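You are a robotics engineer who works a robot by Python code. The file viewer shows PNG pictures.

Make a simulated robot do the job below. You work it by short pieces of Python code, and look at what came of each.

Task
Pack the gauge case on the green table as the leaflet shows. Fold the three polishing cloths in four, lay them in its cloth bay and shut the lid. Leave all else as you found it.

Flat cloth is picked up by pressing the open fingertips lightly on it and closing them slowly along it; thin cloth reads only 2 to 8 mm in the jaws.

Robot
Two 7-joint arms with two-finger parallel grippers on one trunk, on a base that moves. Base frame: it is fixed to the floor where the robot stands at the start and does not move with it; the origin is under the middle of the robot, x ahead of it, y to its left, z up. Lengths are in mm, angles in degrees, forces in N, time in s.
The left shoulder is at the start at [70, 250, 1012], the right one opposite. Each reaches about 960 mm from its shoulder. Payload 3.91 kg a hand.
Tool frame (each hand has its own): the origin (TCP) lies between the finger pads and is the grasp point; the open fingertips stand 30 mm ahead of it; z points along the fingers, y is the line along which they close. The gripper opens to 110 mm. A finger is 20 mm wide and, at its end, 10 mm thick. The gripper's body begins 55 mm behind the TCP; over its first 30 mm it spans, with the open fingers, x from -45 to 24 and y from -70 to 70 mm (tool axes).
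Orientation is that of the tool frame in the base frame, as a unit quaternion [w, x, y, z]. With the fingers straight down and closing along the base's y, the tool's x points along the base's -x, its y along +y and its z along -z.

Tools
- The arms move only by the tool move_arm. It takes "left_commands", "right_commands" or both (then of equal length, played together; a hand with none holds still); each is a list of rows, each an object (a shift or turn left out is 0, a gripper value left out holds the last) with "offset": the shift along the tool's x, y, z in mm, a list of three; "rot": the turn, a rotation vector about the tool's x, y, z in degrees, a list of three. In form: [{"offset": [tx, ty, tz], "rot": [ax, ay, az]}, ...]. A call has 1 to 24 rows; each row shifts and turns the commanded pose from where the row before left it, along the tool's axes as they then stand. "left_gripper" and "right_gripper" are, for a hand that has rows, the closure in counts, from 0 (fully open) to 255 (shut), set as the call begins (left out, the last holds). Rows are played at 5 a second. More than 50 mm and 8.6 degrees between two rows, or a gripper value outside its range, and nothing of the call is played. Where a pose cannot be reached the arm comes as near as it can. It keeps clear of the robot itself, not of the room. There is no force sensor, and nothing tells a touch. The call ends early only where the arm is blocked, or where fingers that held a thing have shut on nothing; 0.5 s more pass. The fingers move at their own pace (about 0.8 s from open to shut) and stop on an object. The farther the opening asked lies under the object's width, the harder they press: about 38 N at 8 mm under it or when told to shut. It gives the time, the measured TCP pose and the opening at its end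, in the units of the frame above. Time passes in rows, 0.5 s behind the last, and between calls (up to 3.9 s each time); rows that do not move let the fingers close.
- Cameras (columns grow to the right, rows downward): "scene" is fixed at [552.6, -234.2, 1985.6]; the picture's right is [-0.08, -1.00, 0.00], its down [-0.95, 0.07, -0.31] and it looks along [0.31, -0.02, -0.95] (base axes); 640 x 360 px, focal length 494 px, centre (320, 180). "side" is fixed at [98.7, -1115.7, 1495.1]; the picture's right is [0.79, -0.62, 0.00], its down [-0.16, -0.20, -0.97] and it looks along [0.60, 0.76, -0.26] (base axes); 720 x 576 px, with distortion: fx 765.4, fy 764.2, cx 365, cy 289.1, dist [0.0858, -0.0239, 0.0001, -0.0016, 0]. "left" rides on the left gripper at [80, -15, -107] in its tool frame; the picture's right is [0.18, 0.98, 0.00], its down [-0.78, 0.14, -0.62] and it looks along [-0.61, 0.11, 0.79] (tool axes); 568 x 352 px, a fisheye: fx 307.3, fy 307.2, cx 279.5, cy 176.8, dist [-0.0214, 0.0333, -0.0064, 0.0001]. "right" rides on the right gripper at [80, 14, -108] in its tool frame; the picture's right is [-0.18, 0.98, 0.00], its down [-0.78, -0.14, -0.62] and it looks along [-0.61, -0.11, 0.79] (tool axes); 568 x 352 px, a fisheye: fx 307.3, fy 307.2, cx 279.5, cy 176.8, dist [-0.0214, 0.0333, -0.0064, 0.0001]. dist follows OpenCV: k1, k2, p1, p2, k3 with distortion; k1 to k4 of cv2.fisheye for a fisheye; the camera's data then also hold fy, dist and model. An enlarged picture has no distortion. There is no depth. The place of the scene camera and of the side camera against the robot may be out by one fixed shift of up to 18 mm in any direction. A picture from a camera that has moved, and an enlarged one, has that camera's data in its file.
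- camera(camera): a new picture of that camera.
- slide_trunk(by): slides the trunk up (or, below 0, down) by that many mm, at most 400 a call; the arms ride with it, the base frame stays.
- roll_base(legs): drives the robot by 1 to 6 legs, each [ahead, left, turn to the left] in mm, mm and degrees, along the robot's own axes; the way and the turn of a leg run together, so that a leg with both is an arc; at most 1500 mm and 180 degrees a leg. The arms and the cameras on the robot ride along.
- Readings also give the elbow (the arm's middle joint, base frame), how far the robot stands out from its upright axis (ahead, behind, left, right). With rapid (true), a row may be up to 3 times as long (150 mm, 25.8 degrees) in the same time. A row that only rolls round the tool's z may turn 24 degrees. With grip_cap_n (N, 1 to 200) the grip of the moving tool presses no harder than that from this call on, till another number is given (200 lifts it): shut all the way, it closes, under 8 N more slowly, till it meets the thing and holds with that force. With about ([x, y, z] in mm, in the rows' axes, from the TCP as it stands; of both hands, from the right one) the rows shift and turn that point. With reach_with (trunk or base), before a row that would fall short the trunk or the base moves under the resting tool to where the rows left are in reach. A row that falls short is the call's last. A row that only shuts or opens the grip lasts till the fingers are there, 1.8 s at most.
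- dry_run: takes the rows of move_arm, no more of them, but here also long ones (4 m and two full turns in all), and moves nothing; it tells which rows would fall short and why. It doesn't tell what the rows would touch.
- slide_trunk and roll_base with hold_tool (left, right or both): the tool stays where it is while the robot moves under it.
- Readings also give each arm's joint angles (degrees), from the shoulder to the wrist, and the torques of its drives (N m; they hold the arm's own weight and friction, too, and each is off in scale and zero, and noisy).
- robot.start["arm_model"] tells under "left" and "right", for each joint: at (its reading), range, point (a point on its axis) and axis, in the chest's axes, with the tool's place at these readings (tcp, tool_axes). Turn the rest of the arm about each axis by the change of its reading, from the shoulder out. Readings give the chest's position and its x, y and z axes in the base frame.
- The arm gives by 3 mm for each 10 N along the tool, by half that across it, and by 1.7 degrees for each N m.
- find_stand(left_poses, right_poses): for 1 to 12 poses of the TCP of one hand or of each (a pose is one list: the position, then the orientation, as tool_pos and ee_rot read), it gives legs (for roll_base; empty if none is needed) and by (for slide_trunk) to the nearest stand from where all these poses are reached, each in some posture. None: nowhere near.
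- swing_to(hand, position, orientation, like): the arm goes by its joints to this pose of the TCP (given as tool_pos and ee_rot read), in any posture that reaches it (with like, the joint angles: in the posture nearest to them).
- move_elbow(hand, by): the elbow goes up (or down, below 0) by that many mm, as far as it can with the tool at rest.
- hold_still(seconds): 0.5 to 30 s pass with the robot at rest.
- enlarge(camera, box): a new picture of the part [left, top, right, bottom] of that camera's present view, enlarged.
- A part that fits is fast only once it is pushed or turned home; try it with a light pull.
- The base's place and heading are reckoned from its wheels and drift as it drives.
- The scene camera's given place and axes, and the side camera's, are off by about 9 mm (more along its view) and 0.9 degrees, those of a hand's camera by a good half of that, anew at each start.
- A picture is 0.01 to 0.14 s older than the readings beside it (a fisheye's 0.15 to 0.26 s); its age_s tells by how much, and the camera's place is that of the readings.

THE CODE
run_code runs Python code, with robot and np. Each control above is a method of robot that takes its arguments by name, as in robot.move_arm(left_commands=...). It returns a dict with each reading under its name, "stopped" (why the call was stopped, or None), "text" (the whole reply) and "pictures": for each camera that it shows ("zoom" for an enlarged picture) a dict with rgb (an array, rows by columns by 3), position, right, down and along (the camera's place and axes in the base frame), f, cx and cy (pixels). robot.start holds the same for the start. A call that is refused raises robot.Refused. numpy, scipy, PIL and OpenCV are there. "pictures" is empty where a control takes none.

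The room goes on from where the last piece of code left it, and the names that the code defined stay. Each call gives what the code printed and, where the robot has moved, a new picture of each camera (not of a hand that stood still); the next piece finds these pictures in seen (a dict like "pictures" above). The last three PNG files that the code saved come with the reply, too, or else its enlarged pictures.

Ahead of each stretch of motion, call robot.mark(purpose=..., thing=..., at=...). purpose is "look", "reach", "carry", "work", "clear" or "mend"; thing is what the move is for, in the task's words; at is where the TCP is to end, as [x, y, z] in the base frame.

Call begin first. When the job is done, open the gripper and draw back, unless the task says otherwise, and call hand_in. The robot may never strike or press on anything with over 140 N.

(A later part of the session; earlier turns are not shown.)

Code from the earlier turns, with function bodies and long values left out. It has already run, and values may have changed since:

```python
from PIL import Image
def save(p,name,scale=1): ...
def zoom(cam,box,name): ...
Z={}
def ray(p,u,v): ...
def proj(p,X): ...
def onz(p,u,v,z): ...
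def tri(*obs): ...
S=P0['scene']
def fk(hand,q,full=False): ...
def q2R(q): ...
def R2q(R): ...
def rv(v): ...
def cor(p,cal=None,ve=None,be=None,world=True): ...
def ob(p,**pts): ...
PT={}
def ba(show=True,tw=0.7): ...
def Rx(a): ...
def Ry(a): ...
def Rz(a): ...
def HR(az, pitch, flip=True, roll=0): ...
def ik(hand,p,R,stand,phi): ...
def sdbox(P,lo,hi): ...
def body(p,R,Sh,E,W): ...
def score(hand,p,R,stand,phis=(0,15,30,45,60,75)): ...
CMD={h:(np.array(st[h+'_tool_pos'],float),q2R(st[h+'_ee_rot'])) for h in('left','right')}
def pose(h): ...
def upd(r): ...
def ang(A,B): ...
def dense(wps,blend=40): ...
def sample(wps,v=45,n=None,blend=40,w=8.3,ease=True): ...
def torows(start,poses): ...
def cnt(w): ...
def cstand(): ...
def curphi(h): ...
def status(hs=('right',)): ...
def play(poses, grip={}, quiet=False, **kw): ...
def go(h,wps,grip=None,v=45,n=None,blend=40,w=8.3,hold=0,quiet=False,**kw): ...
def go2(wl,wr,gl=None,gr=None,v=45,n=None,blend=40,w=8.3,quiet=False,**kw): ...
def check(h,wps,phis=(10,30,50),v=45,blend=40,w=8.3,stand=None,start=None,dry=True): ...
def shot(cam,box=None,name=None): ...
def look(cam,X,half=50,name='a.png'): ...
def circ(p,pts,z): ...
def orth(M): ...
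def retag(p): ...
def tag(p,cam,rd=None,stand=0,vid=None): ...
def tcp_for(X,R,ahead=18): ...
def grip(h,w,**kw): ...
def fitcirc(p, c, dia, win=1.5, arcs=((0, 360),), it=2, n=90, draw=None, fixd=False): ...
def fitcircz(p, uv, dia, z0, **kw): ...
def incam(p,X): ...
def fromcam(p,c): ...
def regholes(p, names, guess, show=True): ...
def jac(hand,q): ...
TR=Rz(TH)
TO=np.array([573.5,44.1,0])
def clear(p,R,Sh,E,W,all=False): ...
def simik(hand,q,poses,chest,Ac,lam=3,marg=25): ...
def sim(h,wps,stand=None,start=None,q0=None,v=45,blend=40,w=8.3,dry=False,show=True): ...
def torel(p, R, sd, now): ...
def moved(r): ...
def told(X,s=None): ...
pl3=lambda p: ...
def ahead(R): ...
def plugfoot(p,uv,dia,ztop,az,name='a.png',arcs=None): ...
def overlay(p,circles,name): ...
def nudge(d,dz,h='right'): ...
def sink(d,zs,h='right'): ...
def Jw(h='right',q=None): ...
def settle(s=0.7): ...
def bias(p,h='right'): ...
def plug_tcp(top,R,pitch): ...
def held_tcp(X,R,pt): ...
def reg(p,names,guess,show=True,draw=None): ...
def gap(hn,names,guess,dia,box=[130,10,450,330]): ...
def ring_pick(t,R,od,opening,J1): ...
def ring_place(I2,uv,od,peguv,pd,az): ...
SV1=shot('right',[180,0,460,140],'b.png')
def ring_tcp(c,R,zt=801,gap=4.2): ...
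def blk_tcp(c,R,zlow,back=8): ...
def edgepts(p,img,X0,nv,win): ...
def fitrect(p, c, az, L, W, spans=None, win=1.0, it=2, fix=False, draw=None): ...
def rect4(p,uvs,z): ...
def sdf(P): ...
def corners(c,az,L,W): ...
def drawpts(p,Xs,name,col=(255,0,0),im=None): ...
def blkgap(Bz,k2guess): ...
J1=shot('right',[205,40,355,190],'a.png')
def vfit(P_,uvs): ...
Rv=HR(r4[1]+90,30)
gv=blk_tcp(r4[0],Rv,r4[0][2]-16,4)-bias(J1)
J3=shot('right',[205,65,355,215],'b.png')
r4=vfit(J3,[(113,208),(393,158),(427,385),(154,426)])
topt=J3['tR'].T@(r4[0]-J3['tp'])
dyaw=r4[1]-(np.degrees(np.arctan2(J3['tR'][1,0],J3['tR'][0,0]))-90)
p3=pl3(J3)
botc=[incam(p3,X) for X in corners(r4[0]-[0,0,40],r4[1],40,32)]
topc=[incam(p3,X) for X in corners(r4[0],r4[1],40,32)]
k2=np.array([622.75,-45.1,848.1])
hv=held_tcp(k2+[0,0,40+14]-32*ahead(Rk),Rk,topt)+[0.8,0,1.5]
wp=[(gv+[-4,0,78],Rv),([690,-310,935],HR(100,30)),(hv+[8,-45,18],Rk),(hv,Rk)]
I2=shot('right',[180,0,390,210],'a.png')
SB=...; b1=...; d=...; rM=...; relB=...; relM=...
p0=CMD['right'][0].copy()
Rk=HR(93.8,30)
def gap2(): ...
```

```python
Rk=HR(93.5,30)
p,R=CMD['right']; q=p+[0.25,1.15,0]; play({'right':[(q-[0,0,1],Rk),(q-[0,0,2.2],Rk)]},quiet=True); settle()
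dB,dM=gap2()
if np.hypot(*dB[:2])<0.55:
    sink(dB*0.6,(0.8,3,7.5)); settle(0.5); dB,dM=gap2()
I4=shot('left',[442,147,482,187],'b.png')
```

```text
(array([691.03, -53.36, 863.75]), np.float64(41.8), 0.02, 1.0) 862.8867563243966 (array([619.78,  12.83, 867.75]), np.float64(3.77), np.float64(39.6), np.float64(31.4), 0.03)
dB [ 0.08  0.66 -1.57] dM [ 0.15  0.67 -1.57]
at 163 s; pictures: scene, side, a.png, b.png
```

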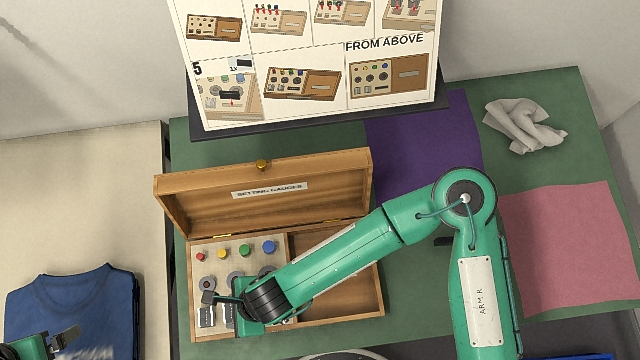

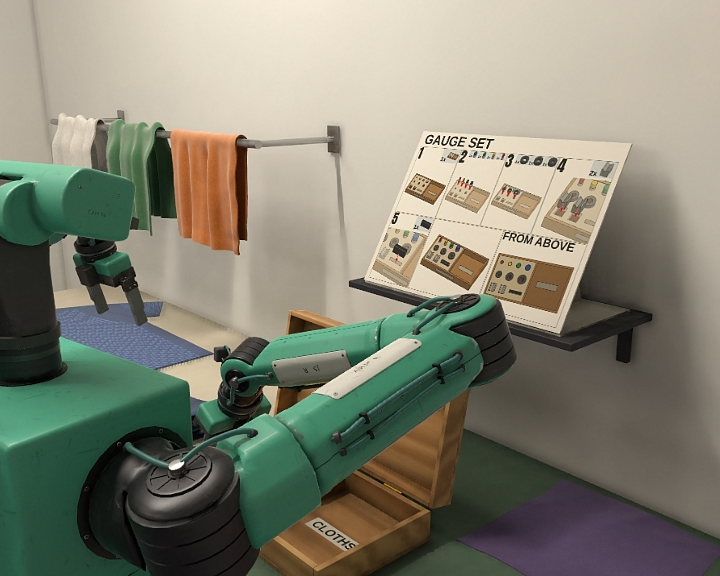

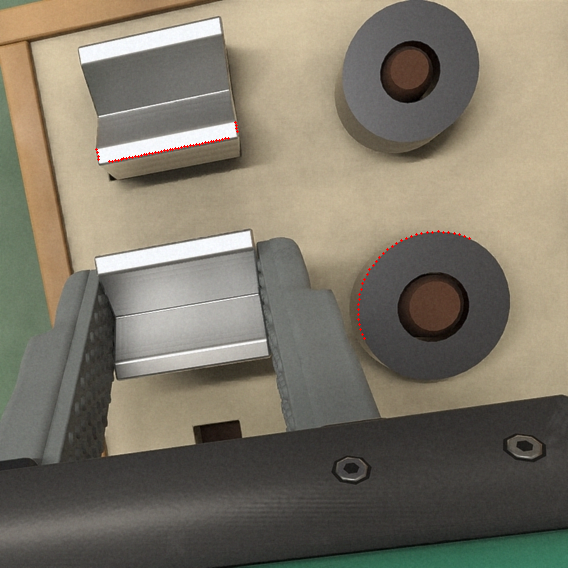

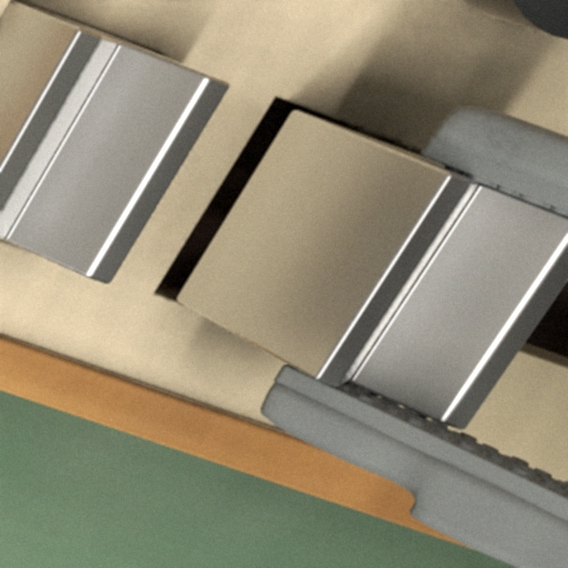

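```python
sink([0.15,0.55],(0.7,3,7.5)); settle(0.5); dB,dM=gap2(); I4=shot('left',[442,147,482,187],'b.png')
```

```text
t 164.3 stopped None base [241.6, -270.6, 12.7] chest [243.5, -268.2, 1073.9]
right [623.7 -53.9 896.3] err [-0.8  1.  -1.3] 0.22 open 39.7 q [104.8, 12.8, -105.6, 117.2, -96.7, 45.4, 28.3] elbow [753.0, -482.0, 1169.8] phi 19 tq [25.95, 1.95, 10.98, -1.38, -0.45, -0.7, 0.04]
(array([690.96, -53.22, 863.75]), np.float64(41.67), 0.04, 1.0) 862.3839150701625 (array([619.77,  12.89, 867.75]), np.float64(3.74), np.float64(39.6), np.float64(31.4), 0.03)
dB [-0.22 -0.3   6.13] dM [-0.16 -0.26  6.13]
at 165 s; pictures: scene, right, side, a.png, b.png
```

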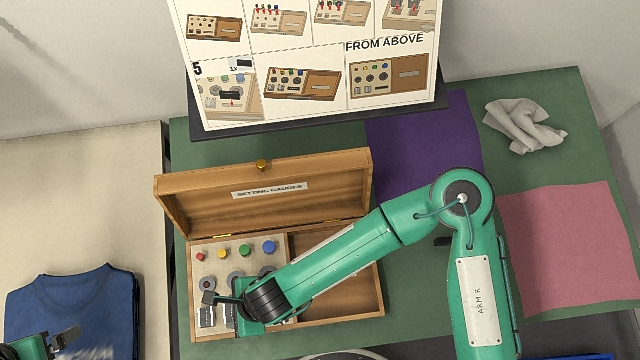

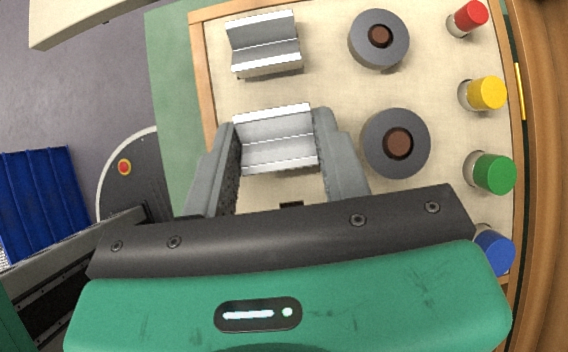

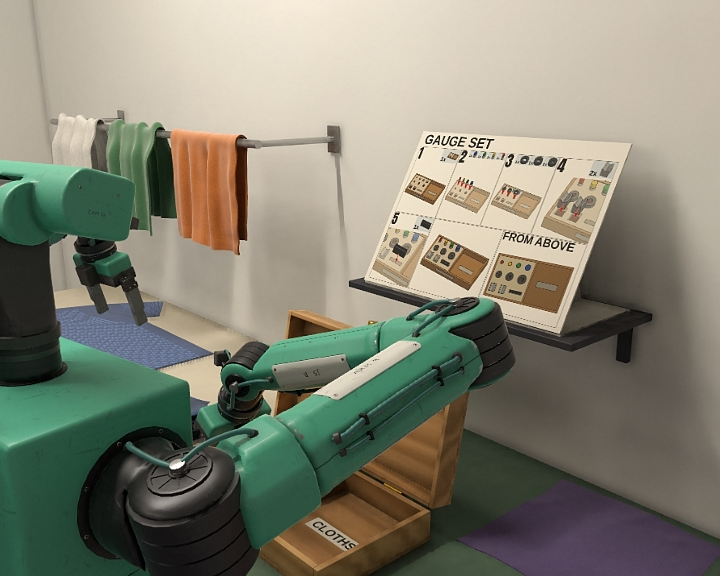

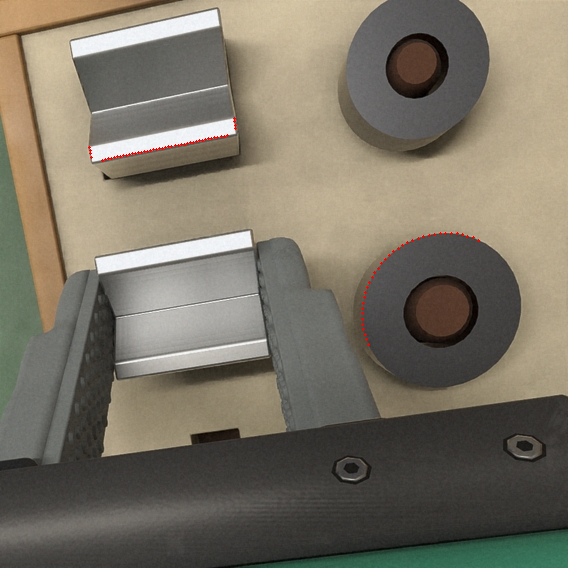

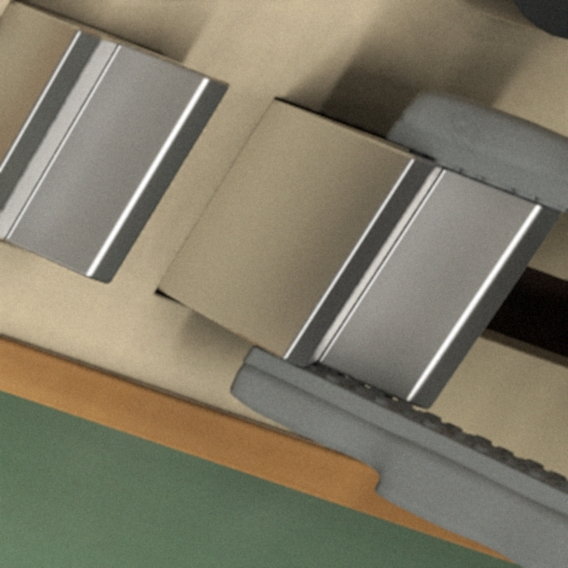

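```python
sink([-0.1,-0.2],(5,11,13.8))
robot.mark(purpose='clear',thing='second V-block',at=(CMD['right'][0]+[0,-10,55]).tolist())
play({'right':[CMD['right']]},{'right':52},quiet=True)
ps_=pl3(SV1); sl=rect4(ps_,[(281,319),(132,146),(163,107),(311,289)],838.5); print(sl, told(np.mean([PT['slab'+k] for k in('FL','FR','NL','NR')],0)))
Rv=HR(sl[1],28); gv=blk_tcp(sl[0],Rv,799+24,4); hvv=gv-26*ahead(Rv)+[0,0,36]
p0=CMD['right'][0].copy()
wp=[(p0+[0,-12,48],Rk),([690,-320,930],HR(92,29)),(hvv+[-10,35,22],Rv),(hvv,Rv)]
q=sim('right',wp,blend=28,v=46); q=sim('right',[(gv,Rv)],start=(hvv,Rv),q0=q)
robot.mark(purpose='reach',thing='black slab',at=gv.tolist())
go('right',wp,blend=28,v=46); settle()
J1=shot('right',[195,15,365,185],'a.png')
```

```text
t 165.8 stopped None base [241.6, -270.6, 12.7] chest [243.4, -268.3, 1073.9]
right [623.5 -54.5 882.1] err [-0.9  0.6 -1.7] 0.22 open 39.7 q [104.3, 12.4, -107.3, 117.2, -98.6, 44.0, 29.4] elbow [753.0, -478.8, 1165.9] phi 20 tq [25.67, 2.97, 10.61, -0.39, -0.28, -0.7, -0.09]
(array([ 749.9, -546.8,  838.5]), np.float64(89.23274430686592), np.float64(68.91379543327406), np.float64(13.279546773523235)) [ 750.2 -544.1  839.4]
right rows 14 err 0.0 jmargin [ 58.  37.  34.  10.  69.  43. 118.] end q [ 111.   94. -113.  120.  -70.   72.  -54.] elbow [ 448. -888. 1064.] 
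    {'plugs': (73, 'grip', 0), 'lid': (80, 'grip', 7), 'case': (84, 'grip', 0)}
right rows 1 err 0.0 jmargin [ 62.  56.  30.  23.  91.  51. 120.] end q [ 108.   91. -117.  121.  -73.   64.  -52.] elbow [ 469. -883. 1070.] 
    {'table': (83, 'grip', 0)}
t 170.2 stopped None base [241.6, -270.6, 12.7] chest [242.7, -270.5, 1075.0]
right [ 748.7 -581.3  889.8] err [-0.7  0.8 -0.4] 0.18 open 51.9 q [106.5, 94.0, -108.5, 120.3, -69.7, 71.1, -53.8] elbow [447.1, -891.0, 1067.0] phi 0 tq [9.49, -5.24, 9.52, 0.89, 0.17, -0.35, 0.03]
at 171 s; pictures: scene, right, side, a.png
```

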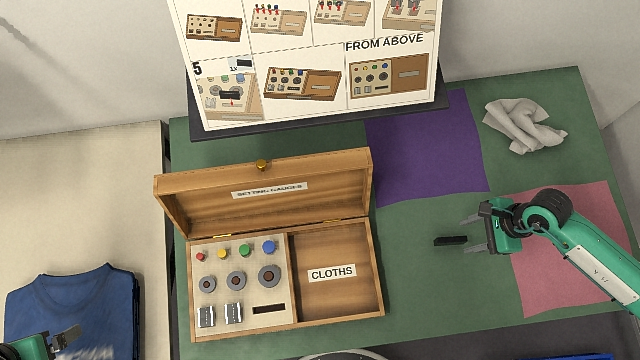

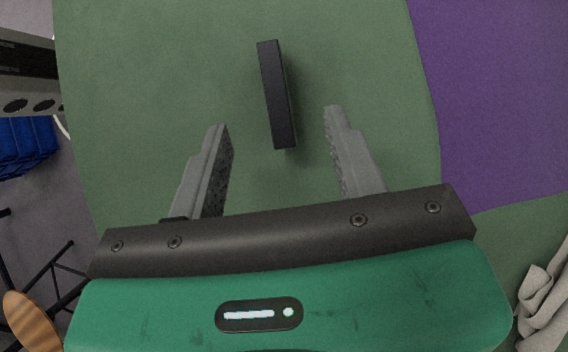

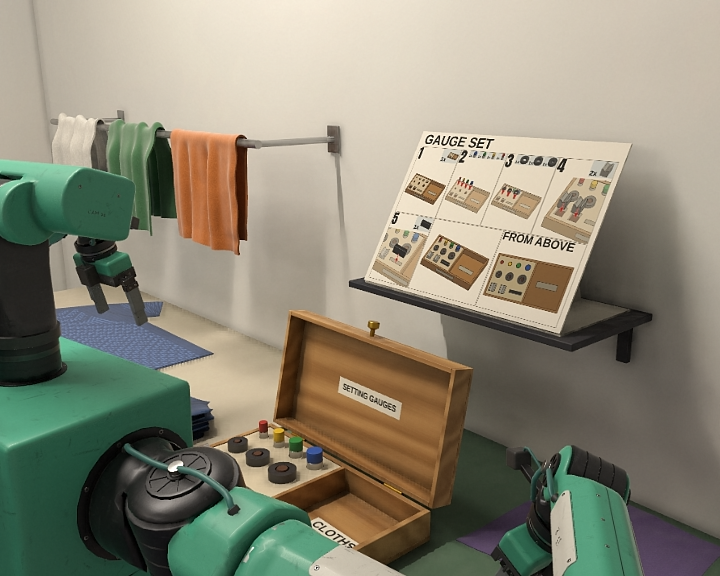

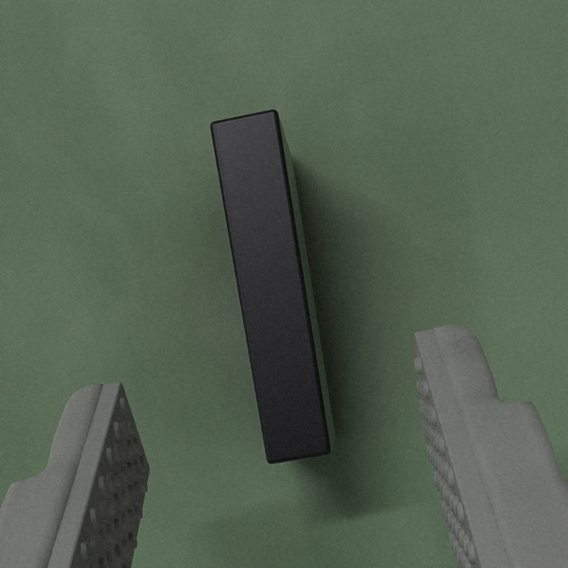

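```python
with np.printoptions(precision=2):
    p=pl3(J1); r=rect4(p,[(268,464),(210.5,123),(276,109),(330,455)],838); f=fitrect(p,*r,win=0.6); print(r,f)
    zt=p['position'][2]+(838-p['position'][2])*70/f[2]; f=fitrect(p,onz(p,*proj(p,f[0])[0],zt),f[1],70,14,win=0.6); print(f)
    X=corners(f[0],f[1],70,14)[1]; o,d=ray(p,294,157); tt=((X[:2]-o[:2])@d[:2])/(d[:2]@d[:2]); print(X,o+tt*d)
Rv=HR(f[1],28); gv=blk_tcp(f[0],Rv,798.5+24.3,5)-bias(J1)
go('right',[(gv-6*ahead(Rv)+[0,0,16],Rv),(gv,Rv)],grip=34,v=15,blend=6,quiet=True); settle(0.5)
J2=shot('right',[195,45,365,215],'a.png')
p=pl3(J2); f2=fitrect(p,f[0],f[1],70,14,win=2,it=3,spans={'+u':[(-.8,.8)],'+v':[(-.7,.9)],'-v':[(-.7,.9)]},fix=True); tt=J2['tR'].T@(f2[0]-J2['tp']); print(f2,tt)
if abs(tt[1])<2: grip('right',0); settle(0.5); J3=shot('right',[195,45,365,215],'b.png')
```

```text
(array([ 750.12, -545.97,  838.  ]), np.float64(89.36506242518811), np.float64(69.52886718683807), np.float64(13.388442709712802)) (array([ 750.11, -545.78,  838.  ]), np.float64(89.43), np.float64(69.57), np.float64(13.88), 0.02)
(array([ 750.02, -545.66,  836.82]), np.float64(89.43), np.float64(70.01), np.float64(13.97), 0.02)
[ 757.37 -510.73  836.82] [ 758.07 -510.66  793.99]
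(array([ 750.2, -545.5,  836.8]), np.float64(89.44), np.float64(70.0), np.float64(14.0), 0.02) [ 0.9  0.1 20.3]
t 173.3 stopped None base [241.6, -270.6, 12.7] chest [242.8, -270.4, 1075.0]
right [ 749.7 -554.5  853. ] err [-0.9  1.3 -0.7] 0.27 open 13.7 q [102.3, 90.4, -111.1, 121.4, -72.8, 63.6, -51.7] elbow [468.8, -885.3, 1071.0] phi 5 tq [11.08, -2.67, 9.21, 0.75, 0.18, -0.39, -0.01]
at 174 s; pictures: scene, right, side, a.png, b.png
```

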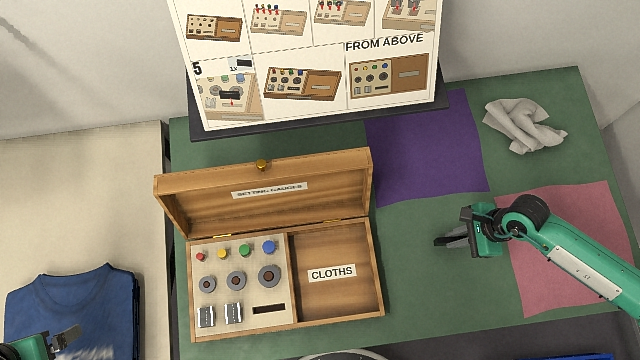

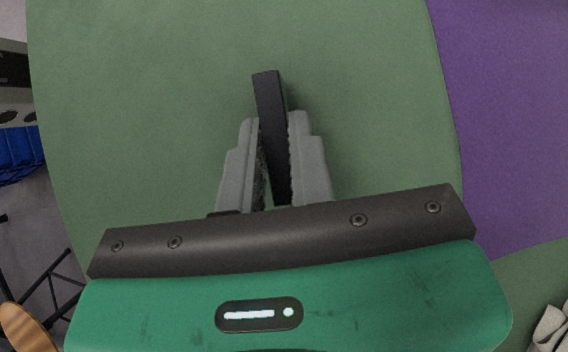

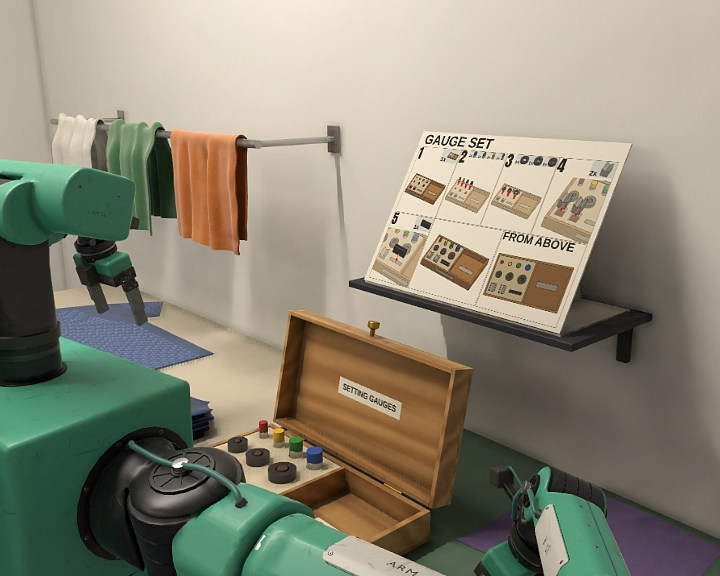

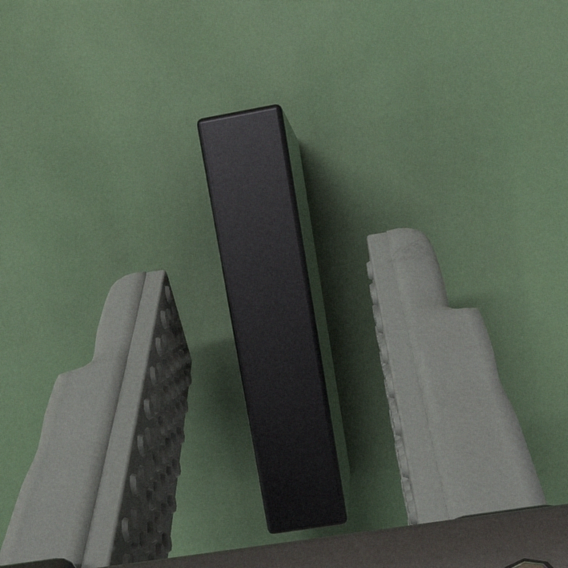

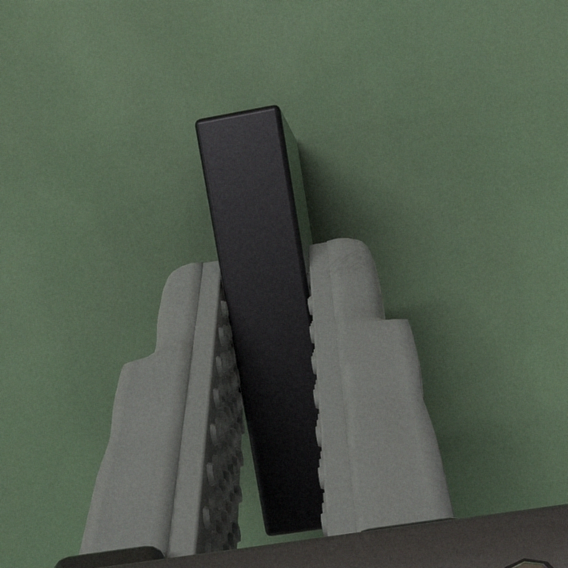

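```python
SSP={'+u':[(-.75,.75)],'-u':[(0.0,.75)],'+v':[(.45,.92),(-.93,-.7)]}
with np.printoptions(precision=2):
    p=pl3(J3); fs=fitrect(p,f2[0],f2[1],70,14,win=1.0,spans=SSP); print(fs)
    zt=p['position'][2]+(f2[0][2]-p['position'][2])*70/fs[2]; fs=fitrect(p,onz(p,*proj(p,fs[0])[0],zt),fs[1],70,14,win=0.7,spans=SSP,fix=True); print(fs)
    topt=J3['tR'].T@(fs[0]-J3['tp']); dyaw=fs[1]-np.degrees(np.arctan2(J3['tR'][1,0],J3['tR'][0,0])); print(topt,dyaw)
    botc=[incam(p,X) for X in corners(fs[0]-[0,0,38],fs[1],70,14)]; topc=[incam(p,X) for X in corners(fs[0],fs[1],70,14)]
ks=np.mean([PT['s'+k] for k in('BL','BR','FL','FR')],0)+[-2.6,3.2,-0.3]; print(ks)
Rk=HR(93.6-dyaw,28)
hv=held_tcp(ks+[0,0,38+13]-30*ahead(Rk),Rk,topt)+[0.3,0,1.5]
wp=[(gv+[-4,4,78],Rv),([690,-370,932],HR(92,28)),(hv+[10,-40,18],Rk),(hv,Rk)]
q=sim('right',wp,blend=22,v=44)
robot.mark(purpose='carry',thing='black slab',at=held_tcp(ks+[0,0,18],Rk,topt).tolist())
go('right',wp,blend=22,v=44); settle(0.9)
I2=shot('right',[170,0,390,220],'a.png'); I3=shot('left',[465,155,535,225],'b.png')
```

```text
(array([ 749.96, -545.48,  836.82]), np.float64(89.36), np.float64(70.11), np.float64(14.0), 0.01)
(array([ 749.99, -545.47,  837.06]), np.float64(89.35), np.float64(70.0), np.float64(14.0), 0.01)
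[ 1.16 -0.12 19.23] 0.13058374618499613
[ 628.3 -120.8  848.1]
right rows 13 err 0.0 jmargin [ 62.  52.  38.   8.  70.  43. 121.] end q [ 105.   29. -104.  129.  -94.   51.   21.] elbow [ 744. -597. 1164.] 
    {}
t 177.5 stopped None base [241.6, -270.6, 12.8] chest [243.1, -268.7, 1074.1]
right [ 631.6 -160.8  915. ] err [-0.2  1.  -1.3] 0.14 open 13.5 q [108.7, 28.7, -106.9, 129.3, -92.2, 47.2, 21.6] elbow [736.9, -594.0, 1184.1] phi 18 tq [23.81, 1.09, 9.67, -1.6, -0.39, -0.75, -0.08]
at 178 s; pictures: scene, right, side, a.png, b.png
```

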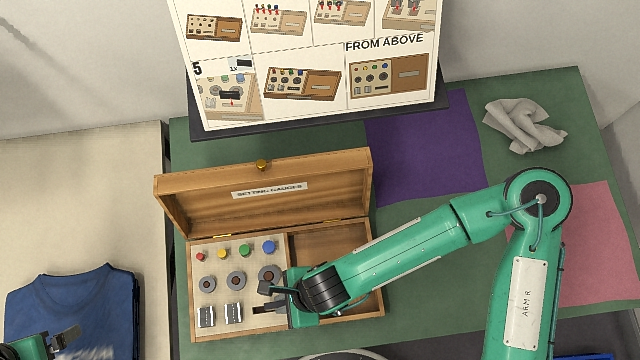

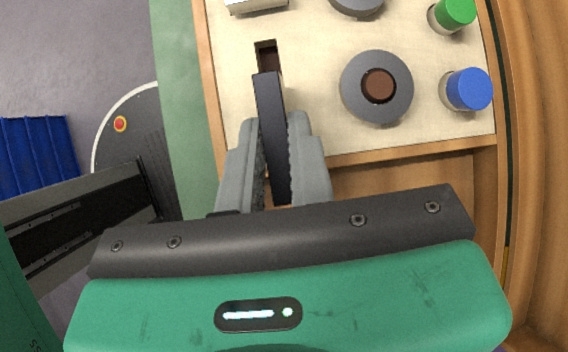

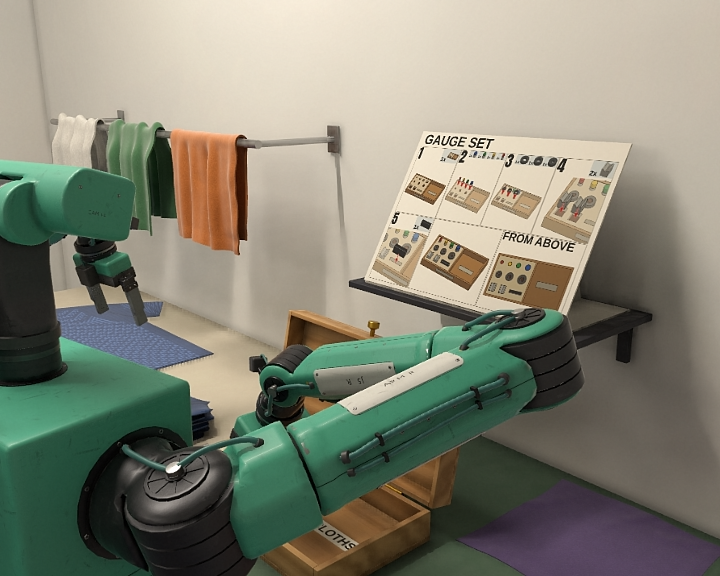

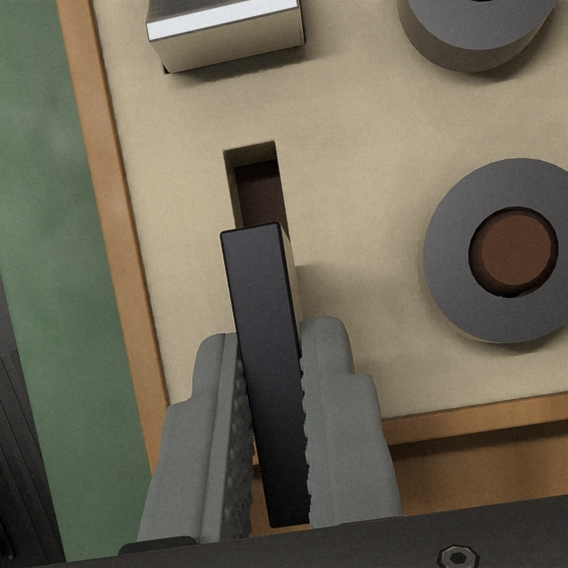

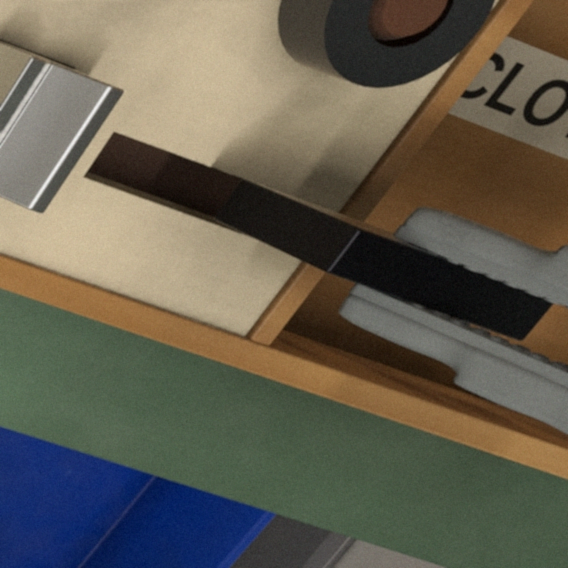

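```python
with np.printoptions(precision=2):
    p=pl3(I2); im=p['rgb'].copy(); tp_=np.array([fromcam(p,c) for c in topc]); bt=np.array([fromcam(p,c) for c in botc])
    fs2=fitrect(p,tp_.mean(0),93.6,70,14,win=0.7,spans=SSP,draw=im); print(fs2,tp_.mean(0))
    rL=fitcircz(p,(515,249),48,864,arcs=((80,190),),win=1.0); print(rL); zk=848.0
    rL=fitcirc(p,onz(p,515,249,zk+16),48,arcs=((80,190),),fixd=True,win=1.0,draw=im)
    fk_=fitrect(p,np.r_[ks[:2],zk],93.6,71.5,15.5,spans={'+u':[(-.8,.8)],'+v':[(.4,.95)],'-v':[(.3,.95)]},fix=True,win=2,it=3,draw=im); print(fk_)
    e1=onz(p,148,41,zk+20); e2=onz(p,301,9,zk+20); c1=(e1+e2)/2+Rz(3.6)@np.array([0,15.7,0])
    b1=fitrect(p,c1,3.6,39.6,31.4,spans=SB,fix=True,win=0.8,draw=im); print(b1)
    w1=onz(p,89,0,zk+2.5); w2=onz(p,163,420,zk+2.5); print('wall az',np.degrees(np.arctan2(*(w1-w2)[1::-1])))
    Image.fromarray(im).save('c.png')
    # slot centre from its far end and the case's heading
    end=fk_[0]+Rz(fk_[1])[:,0]*35.75; kc=end-Rz(93.62)[:,0]*35.75
    relB=kc-b1[0]; relL=kc-rL[0]; d=kc-bt.mean(0)-np.r_[(fs2[0]-tp_.mean(0))[:2],0]; print(d)
p0=CMD['right'][0].copy(); Rk=Rz(93.62-fs2[1])@Rk
go('right',[(p0+[d[0]*0.97,d[1]*0.97+0.6,-5],Rk),(p0+[d[0],d[1]+0.6,d[2]+3.2],Rk)],v=11,blend=4); settle()
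def gap3():
  with np.printoptions(precision=2):
    A=shot('right',[190,0,430,240]); p=pl3(A); im=p['rgb'].copy(); bt=np.array([fromcam(p,c) for c in botc]); tp_=np.array([fromcam(p,c) for c in topc])
    f=fitrect(p,tp_.mean(0),93.6,70,14,win=0.7,spans=SSP,fix=True,draw=im); bc=bt.mean(0)+np.r_[(f[0]-tp_.mean(0))[:2],0]
    m=fitcirc(p,rL[0],48,arcs=((80,190),),win=2.0,it=3,fixd=True,draw=im)
    b=fitrect(p,b1[0]+m[0]-rL[0],b1[1],39.6,31.4,spans=SB,fix=True,win=0.8,draw=im); Image.fromarray(im).save('a.png')
    dB=b[0]+relB-bc; dL=m[0]+relL-bc; print('slab az',f[1],'blk az',b[1],'dB',dB,'dL',dL); return dB,dL
dB,dL=gap3(); I4=shot('left',[460,150,510,200],'b.png')
```

```text
(array([ 631.28, -151.97,  899.42]), np.float64(93.57), np.float64(69.45), np.float64(14.0), 0.03) [ 631.43 -151.73  899.42]
(array([ 695.4 , -125.73,  863.24]), 0.04, 1.0)
(array([ 627.72, -121.59,  848.  ]), np.float64(93.58), np.float64(71.5), np.float64(15.5), 0.02)
(array([623.49, -45.96, 868.  ]), np.float64(3.9), np.float64(39.6), np.float64(31.4), 0.03)
wall az 92.41323257509889
[ -3.45  30.47 -13.42]
t 179.7 stopped None base [241.6, -270.6, 12.7] chest [243.2, -268.5, 1074.1]
right [ 628.4 -129.7  904.6] err [ 0.   1.  -1.5] 0.15 open 13.5 q [106.9, 23.5, -106.5, 126.1, -94.5, 47.0, 24.6] elbow [747.0, -557.9, 1177.9] phi 18 tq [24.51, 1.83, 9.22, -1.53, -0.42, -0.68, 0.03]
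slab az 93.6 blk az 3.81 dB [ 0.14 -0.55 -3.11] dL [ 0.24 -0.51 -3.11]
at 180 s; pictures: scene, right, side, c.png, a.png, b.png
```

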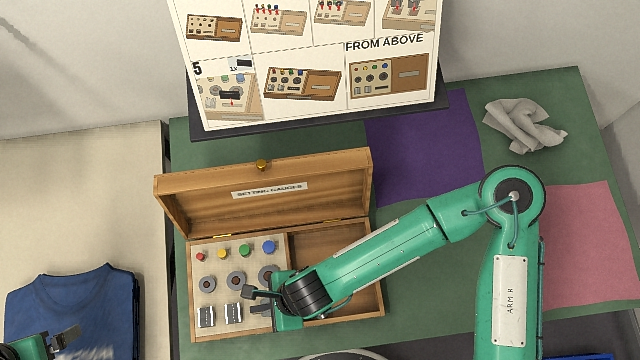

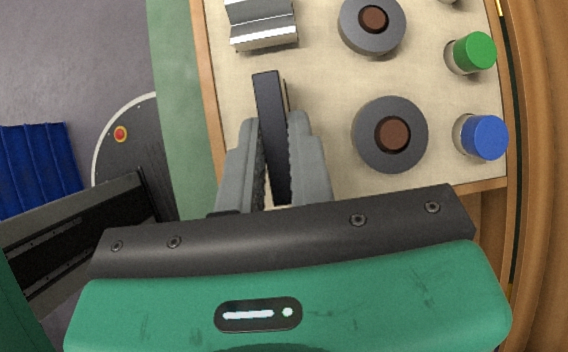

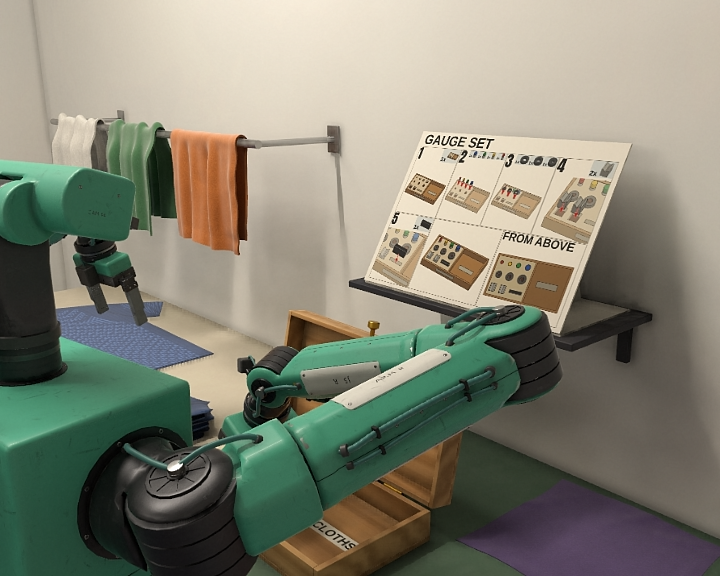

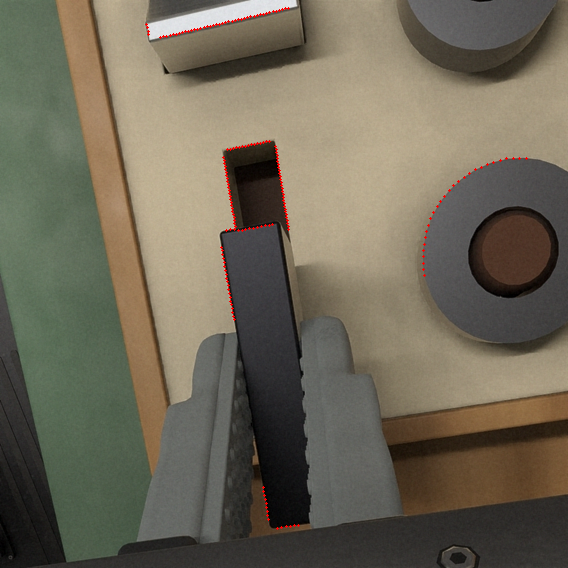

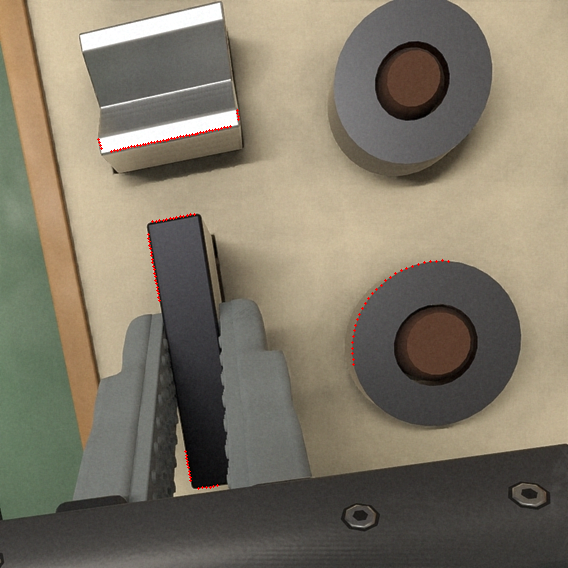

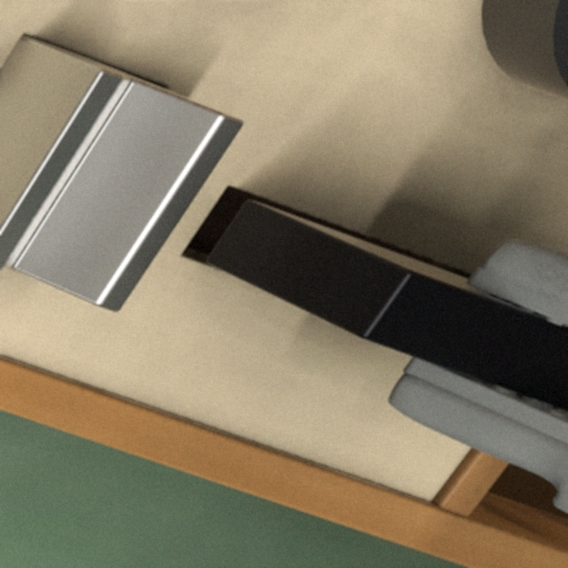

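```python
with np.printoptions(precision=2):
    pL=pl3(I4); a=onz(pL,230,186,848); b=onz(pL,181,256,848); m=(a+b)/2; print(np.linalg.norm(a-b),pL['position']-m)
    for h in(2,3,4,5):
        a2=onz(pL,246,200,848+h); b2=onz(pL,206,263,848+h); t1=(onz(pL,410,274,848+h+37.5)+onz(pL,366,336,848+h+37.5))/2
        print(h,Rz(-3.6)@(m-(a2+b2)/2),np.linalg.norm(a2-b2),Rz(-3.6)@(m-t1))
    Bz=shot('right',[240,55,315,130]); p=pl3(Bz); bt=np.array([fromcam(p,c) for c in botc]); tp_=np.array([fromcam(p,c) for c in topc])
    kc=bt.mean(0)+dB+[-0.15,-0.24,0]
    im=drawpts(p,corners(kc,93.62,71.5,15.5),None); im=drawpts(p,bt,None,(0,255,255),im); drawpts(p,tp_,'a.png',(255,255,0),im)
```

```text
15.488753336359679 [  5.35 363.66 369.9 ]
2 [ 0.4   3.35 -2.  ] 13.65468911978237 [ -0.     3.44 -39.5 ]
3 [ 0.32  2.36 -3.  ] 13.617574094837126 [ -0.09   2.34 -40.5 ]
4 [ 0.24  1.36 -4.  ] 13.580459069892113 [ -0.17   1.23 -41.5 ]
5 [ 0.16  0.37 -5.  ] 13.543344044946982 [ -0.26   0.12 -42.5 ]
at 180 s; pictures: a.png
```

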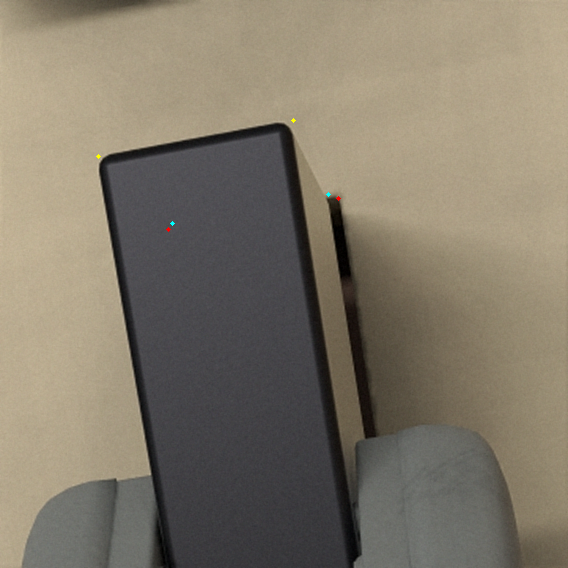

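```python
sink([0.25,-0.2],(1.2,3.5,8.5)); settle(0.5); dB,dL=gap3(); I4=shot('left',[460,150,510,200],'b.png')
```

```text
t 181.5 stopped None base [241.6, -270.6, 12.7] chest [243.3, -268.5, 1074.5]
right [ 628.6 -129.9  896.3] err [-0.   1.  -1.3] 0.15 open 13.5 q [106.7, 23.2, -107.9, 126.1, -95.9, 46.0, 25.3] elbow [746.8, -555.1, 1177.1] phi 19 tq [23.58, 0.97, 9.66, -0.95, -0.28, -0.74, 0.03]
slab az 93.58 blk az 3.81 dB [-0.28 -0.47  5.68] dL [-0.18 -0.42  5.68]
at 182 s; pictures: scene, right, side, a.png, b.png
```

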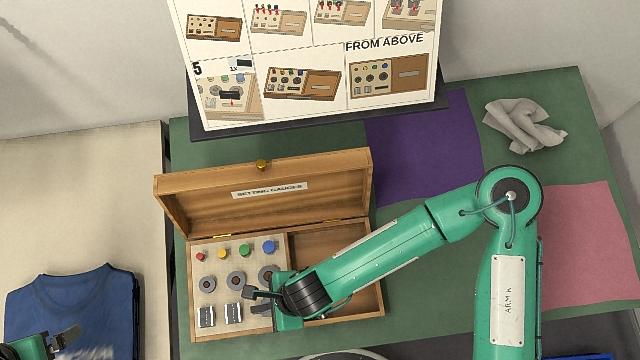

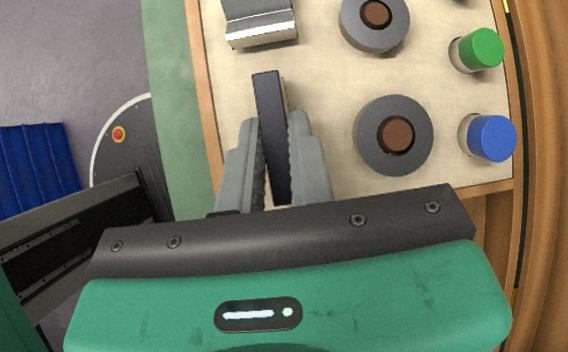

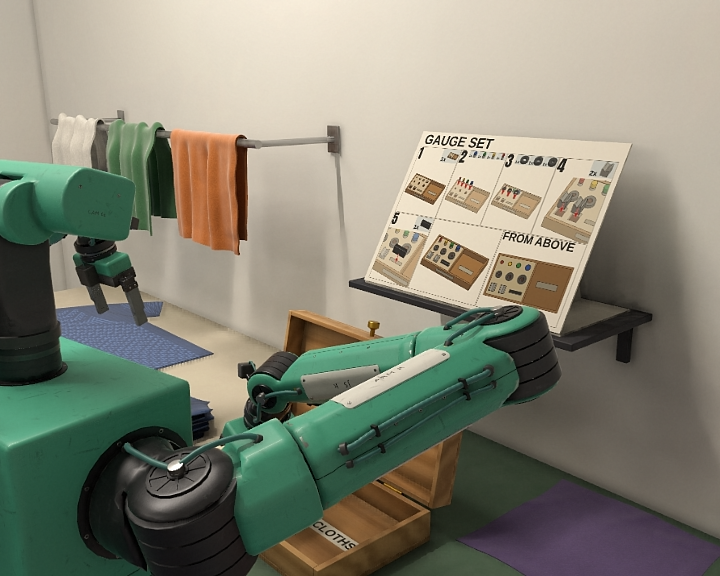

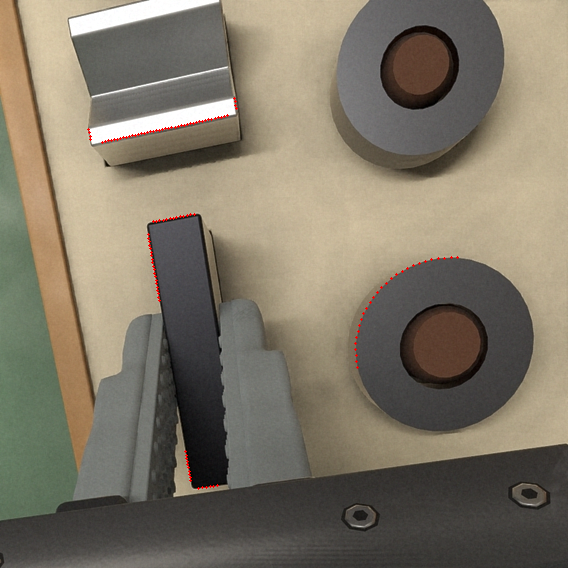

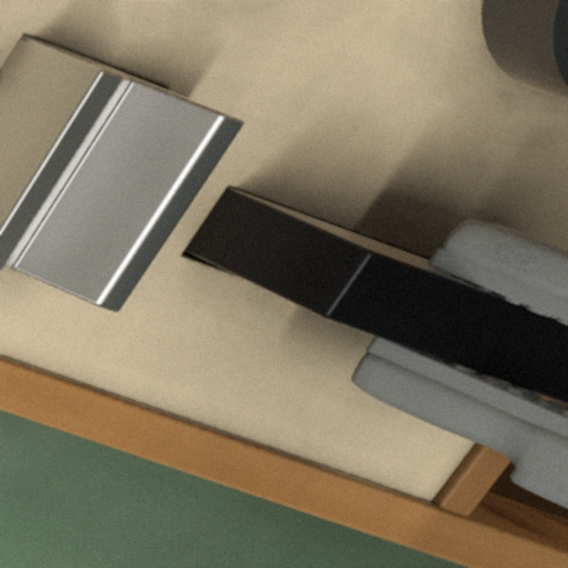

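```python
sink([-0.15,-0.2],(5,11,14))
robot.mark(purpose='clear',thing='black slab',at=(CMD['right'][0]+[0,-10,55]).tolist())
play({'right':[CMD['right']]},{'right':34},quiet=True)
C={k:cor(p) for k,p in Z.items()}; Sc=cor(S)
CL=dict(pinkFL=onz(C['s5'],205,202,802),pinkFR=onz(C['r1'],233,467,802),pinkBL=onz(C['s9'],541,291,802),pinkBR=onz(C['s2'],548,333,802),
 purFL=onz(C['s9'],250,318,802),purFR=onz(C['s9'],532,276,802),purBR=onz(C['s9'],467,20,802),purBL=onz(C['d1'],556,219,802))
for k,v in CL.items(): print(k,v,told(v),(v-TO)@TR)
for n in('pink','pur'):
    c=[CL[n+k] for k in('FL','FR','BR','BL')]; print(n,[round(np.linalg.norm(c[i]-c[(i+1)%4])) for i in range(4)])
print('table FR',(onz(C['r1'],218,472,800)-TO)@TR,'BR',(onz(C['s2'],467,16,800)-TO)@TR)
print('bay',[(onz(C['s3'],u,v,850.5)-TO)@TR for u,v in[(326,48),(540,20),(583,268),(356,293)]],'floor z',PT['labBL'])
GS=shot('scene',[470,80,590,165],'a.png')
pc=shot('right'); save(pc,'b.png',2)
# trunk front seen from the hand camera
print(cor(pc)['position'])
```

```text
t 182.8 stopped None base [241.6, -270.6, 12.7] chest [243.2, -268.4, 1074.4]
right [ 627.7 -130.   882.2] err [-0.8  1.1 -1.4] 0.12 open 13.5 q [105.2, 22.9, -108.9, 126.1, -98.6, 45.5, 26.3] elbow [749.9, -552.1, 1167.0] phi 19 tq [24.63, 2.08, 9.75, -0.31, -0.47, -0.7, 0.0]
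pinkFL [ 572.6 -690.9  802. ] [ 566.7 -687.1  802. ] [ -47.  -733.5  802. ]
pinkFR [ 596.3 -972.6  802. ] [ 588.4 -968.9  802. ] [  -41.1 -1016.1   802. ]
pinkBL [ 856.8 -673.6  802. ] [ 850.9 -671.8  802. ] [ 237.6 -734.1  802. ]
pinkBR [ 879.3 -955.7  802. ] [ 871.5 -954.1  802. ] [  242.5 -1017.    802. ]
purFL [ 850.3 -387.8  802. ] [ 846.5 -386.   802. ] [ 249.2 -448.4  802. ]
purFR [ 872.5 -667.6  802. ] [ 866.7 -665.9  802. ] [ 253.7 -729.1  802. ]
purBR [1155.6 -649.5  802. ] [1149.9 -649.8  802. ] [ 537.4 -728.8  802. ]
purBL [1131.7 -367.9  802. ] [1128.  -368.1  802. ] [ 531.2 -446.3  802. ]
pink [283, 284, 283, 285]
pur [281, 284, 283, 282]
table FR [  -38.7 -1044.7   800. ] BR [  561.9 -1041.1   800. ]
bay [array([ 208.5, -229.9,  850.5]), array([ 208. , -407.8,  850.5]), array([   7.8, -409.1,  850.5]), array([  12.8, -231.1,  850.5])] floor z [ 712.2 -212.5  810.1]
[ 643.6 -114.7 1021.7]
at 183 s; pictures: scene, right, side, a.png, b.png
```

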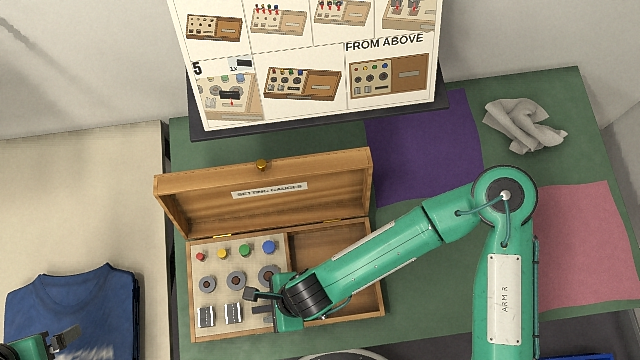

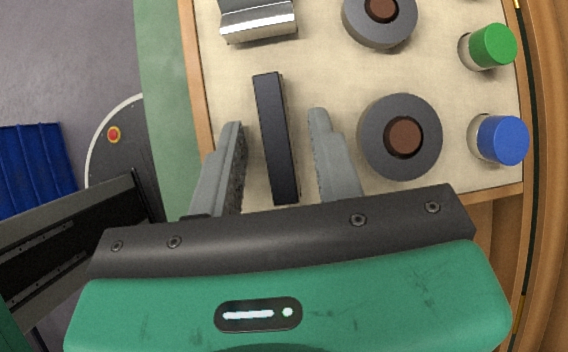

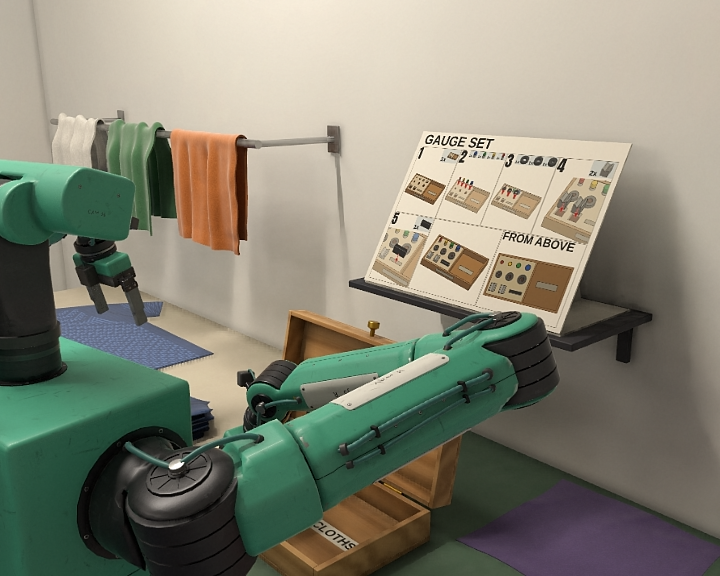

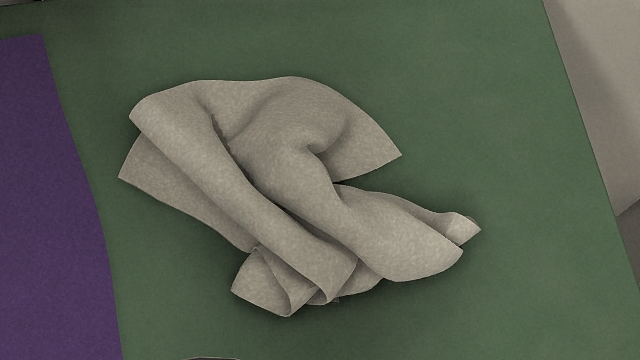

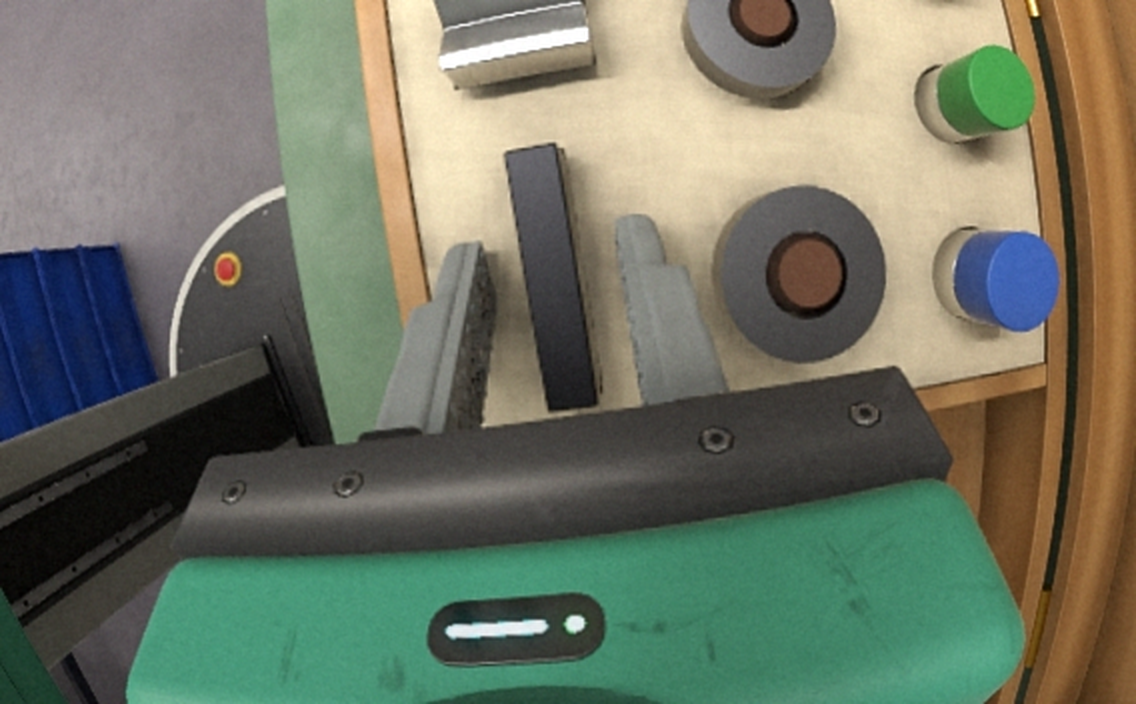

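```python
LF1=shot('left',[130,95,210,175],'a.png'); LF2=shot('left',[345,125,425,205],'b.png')
for P_,s in((LF1,-1),(LF2,1)): print(proj(cor(P_,world=False),[P_['tp']+P_['tR']@np.array([x,s*55,30]) for x in(10,-10)]))
print('bin',[onz(cor(Z['r1']),*uv,0) for uv in[(433,42),(500,228)]],[onz(cor(Z['r1']),*uv,90) for uv in[(402,30),(484,233)]])
p=cor(pc); print('crate',onz(p,60,123,300),onz(p,78,190,0),'column foot',onz(p,135,168,200))
LF3=shot('left',[370,150,568,352],'c.png')
```

```text
[[418.6 147.3]
 [421.3 341.7]]
[[243.8 135.5]
 [164.6 311.5]]
bin [array([ 116.9, -793.7,    0. ]), array([ 440.9, -797.8,    0. ])] [array([ 110.8, -810.2,   90. ]), array([ 439.7, -806. ,   90. ])]
crate [-75.7 -30.1 300. ] [-324.3 -293.9    0. ] column foot [ 126.6 -205.2  200. ]
at 183 s; pictures: a.png, b.png, c.png
```

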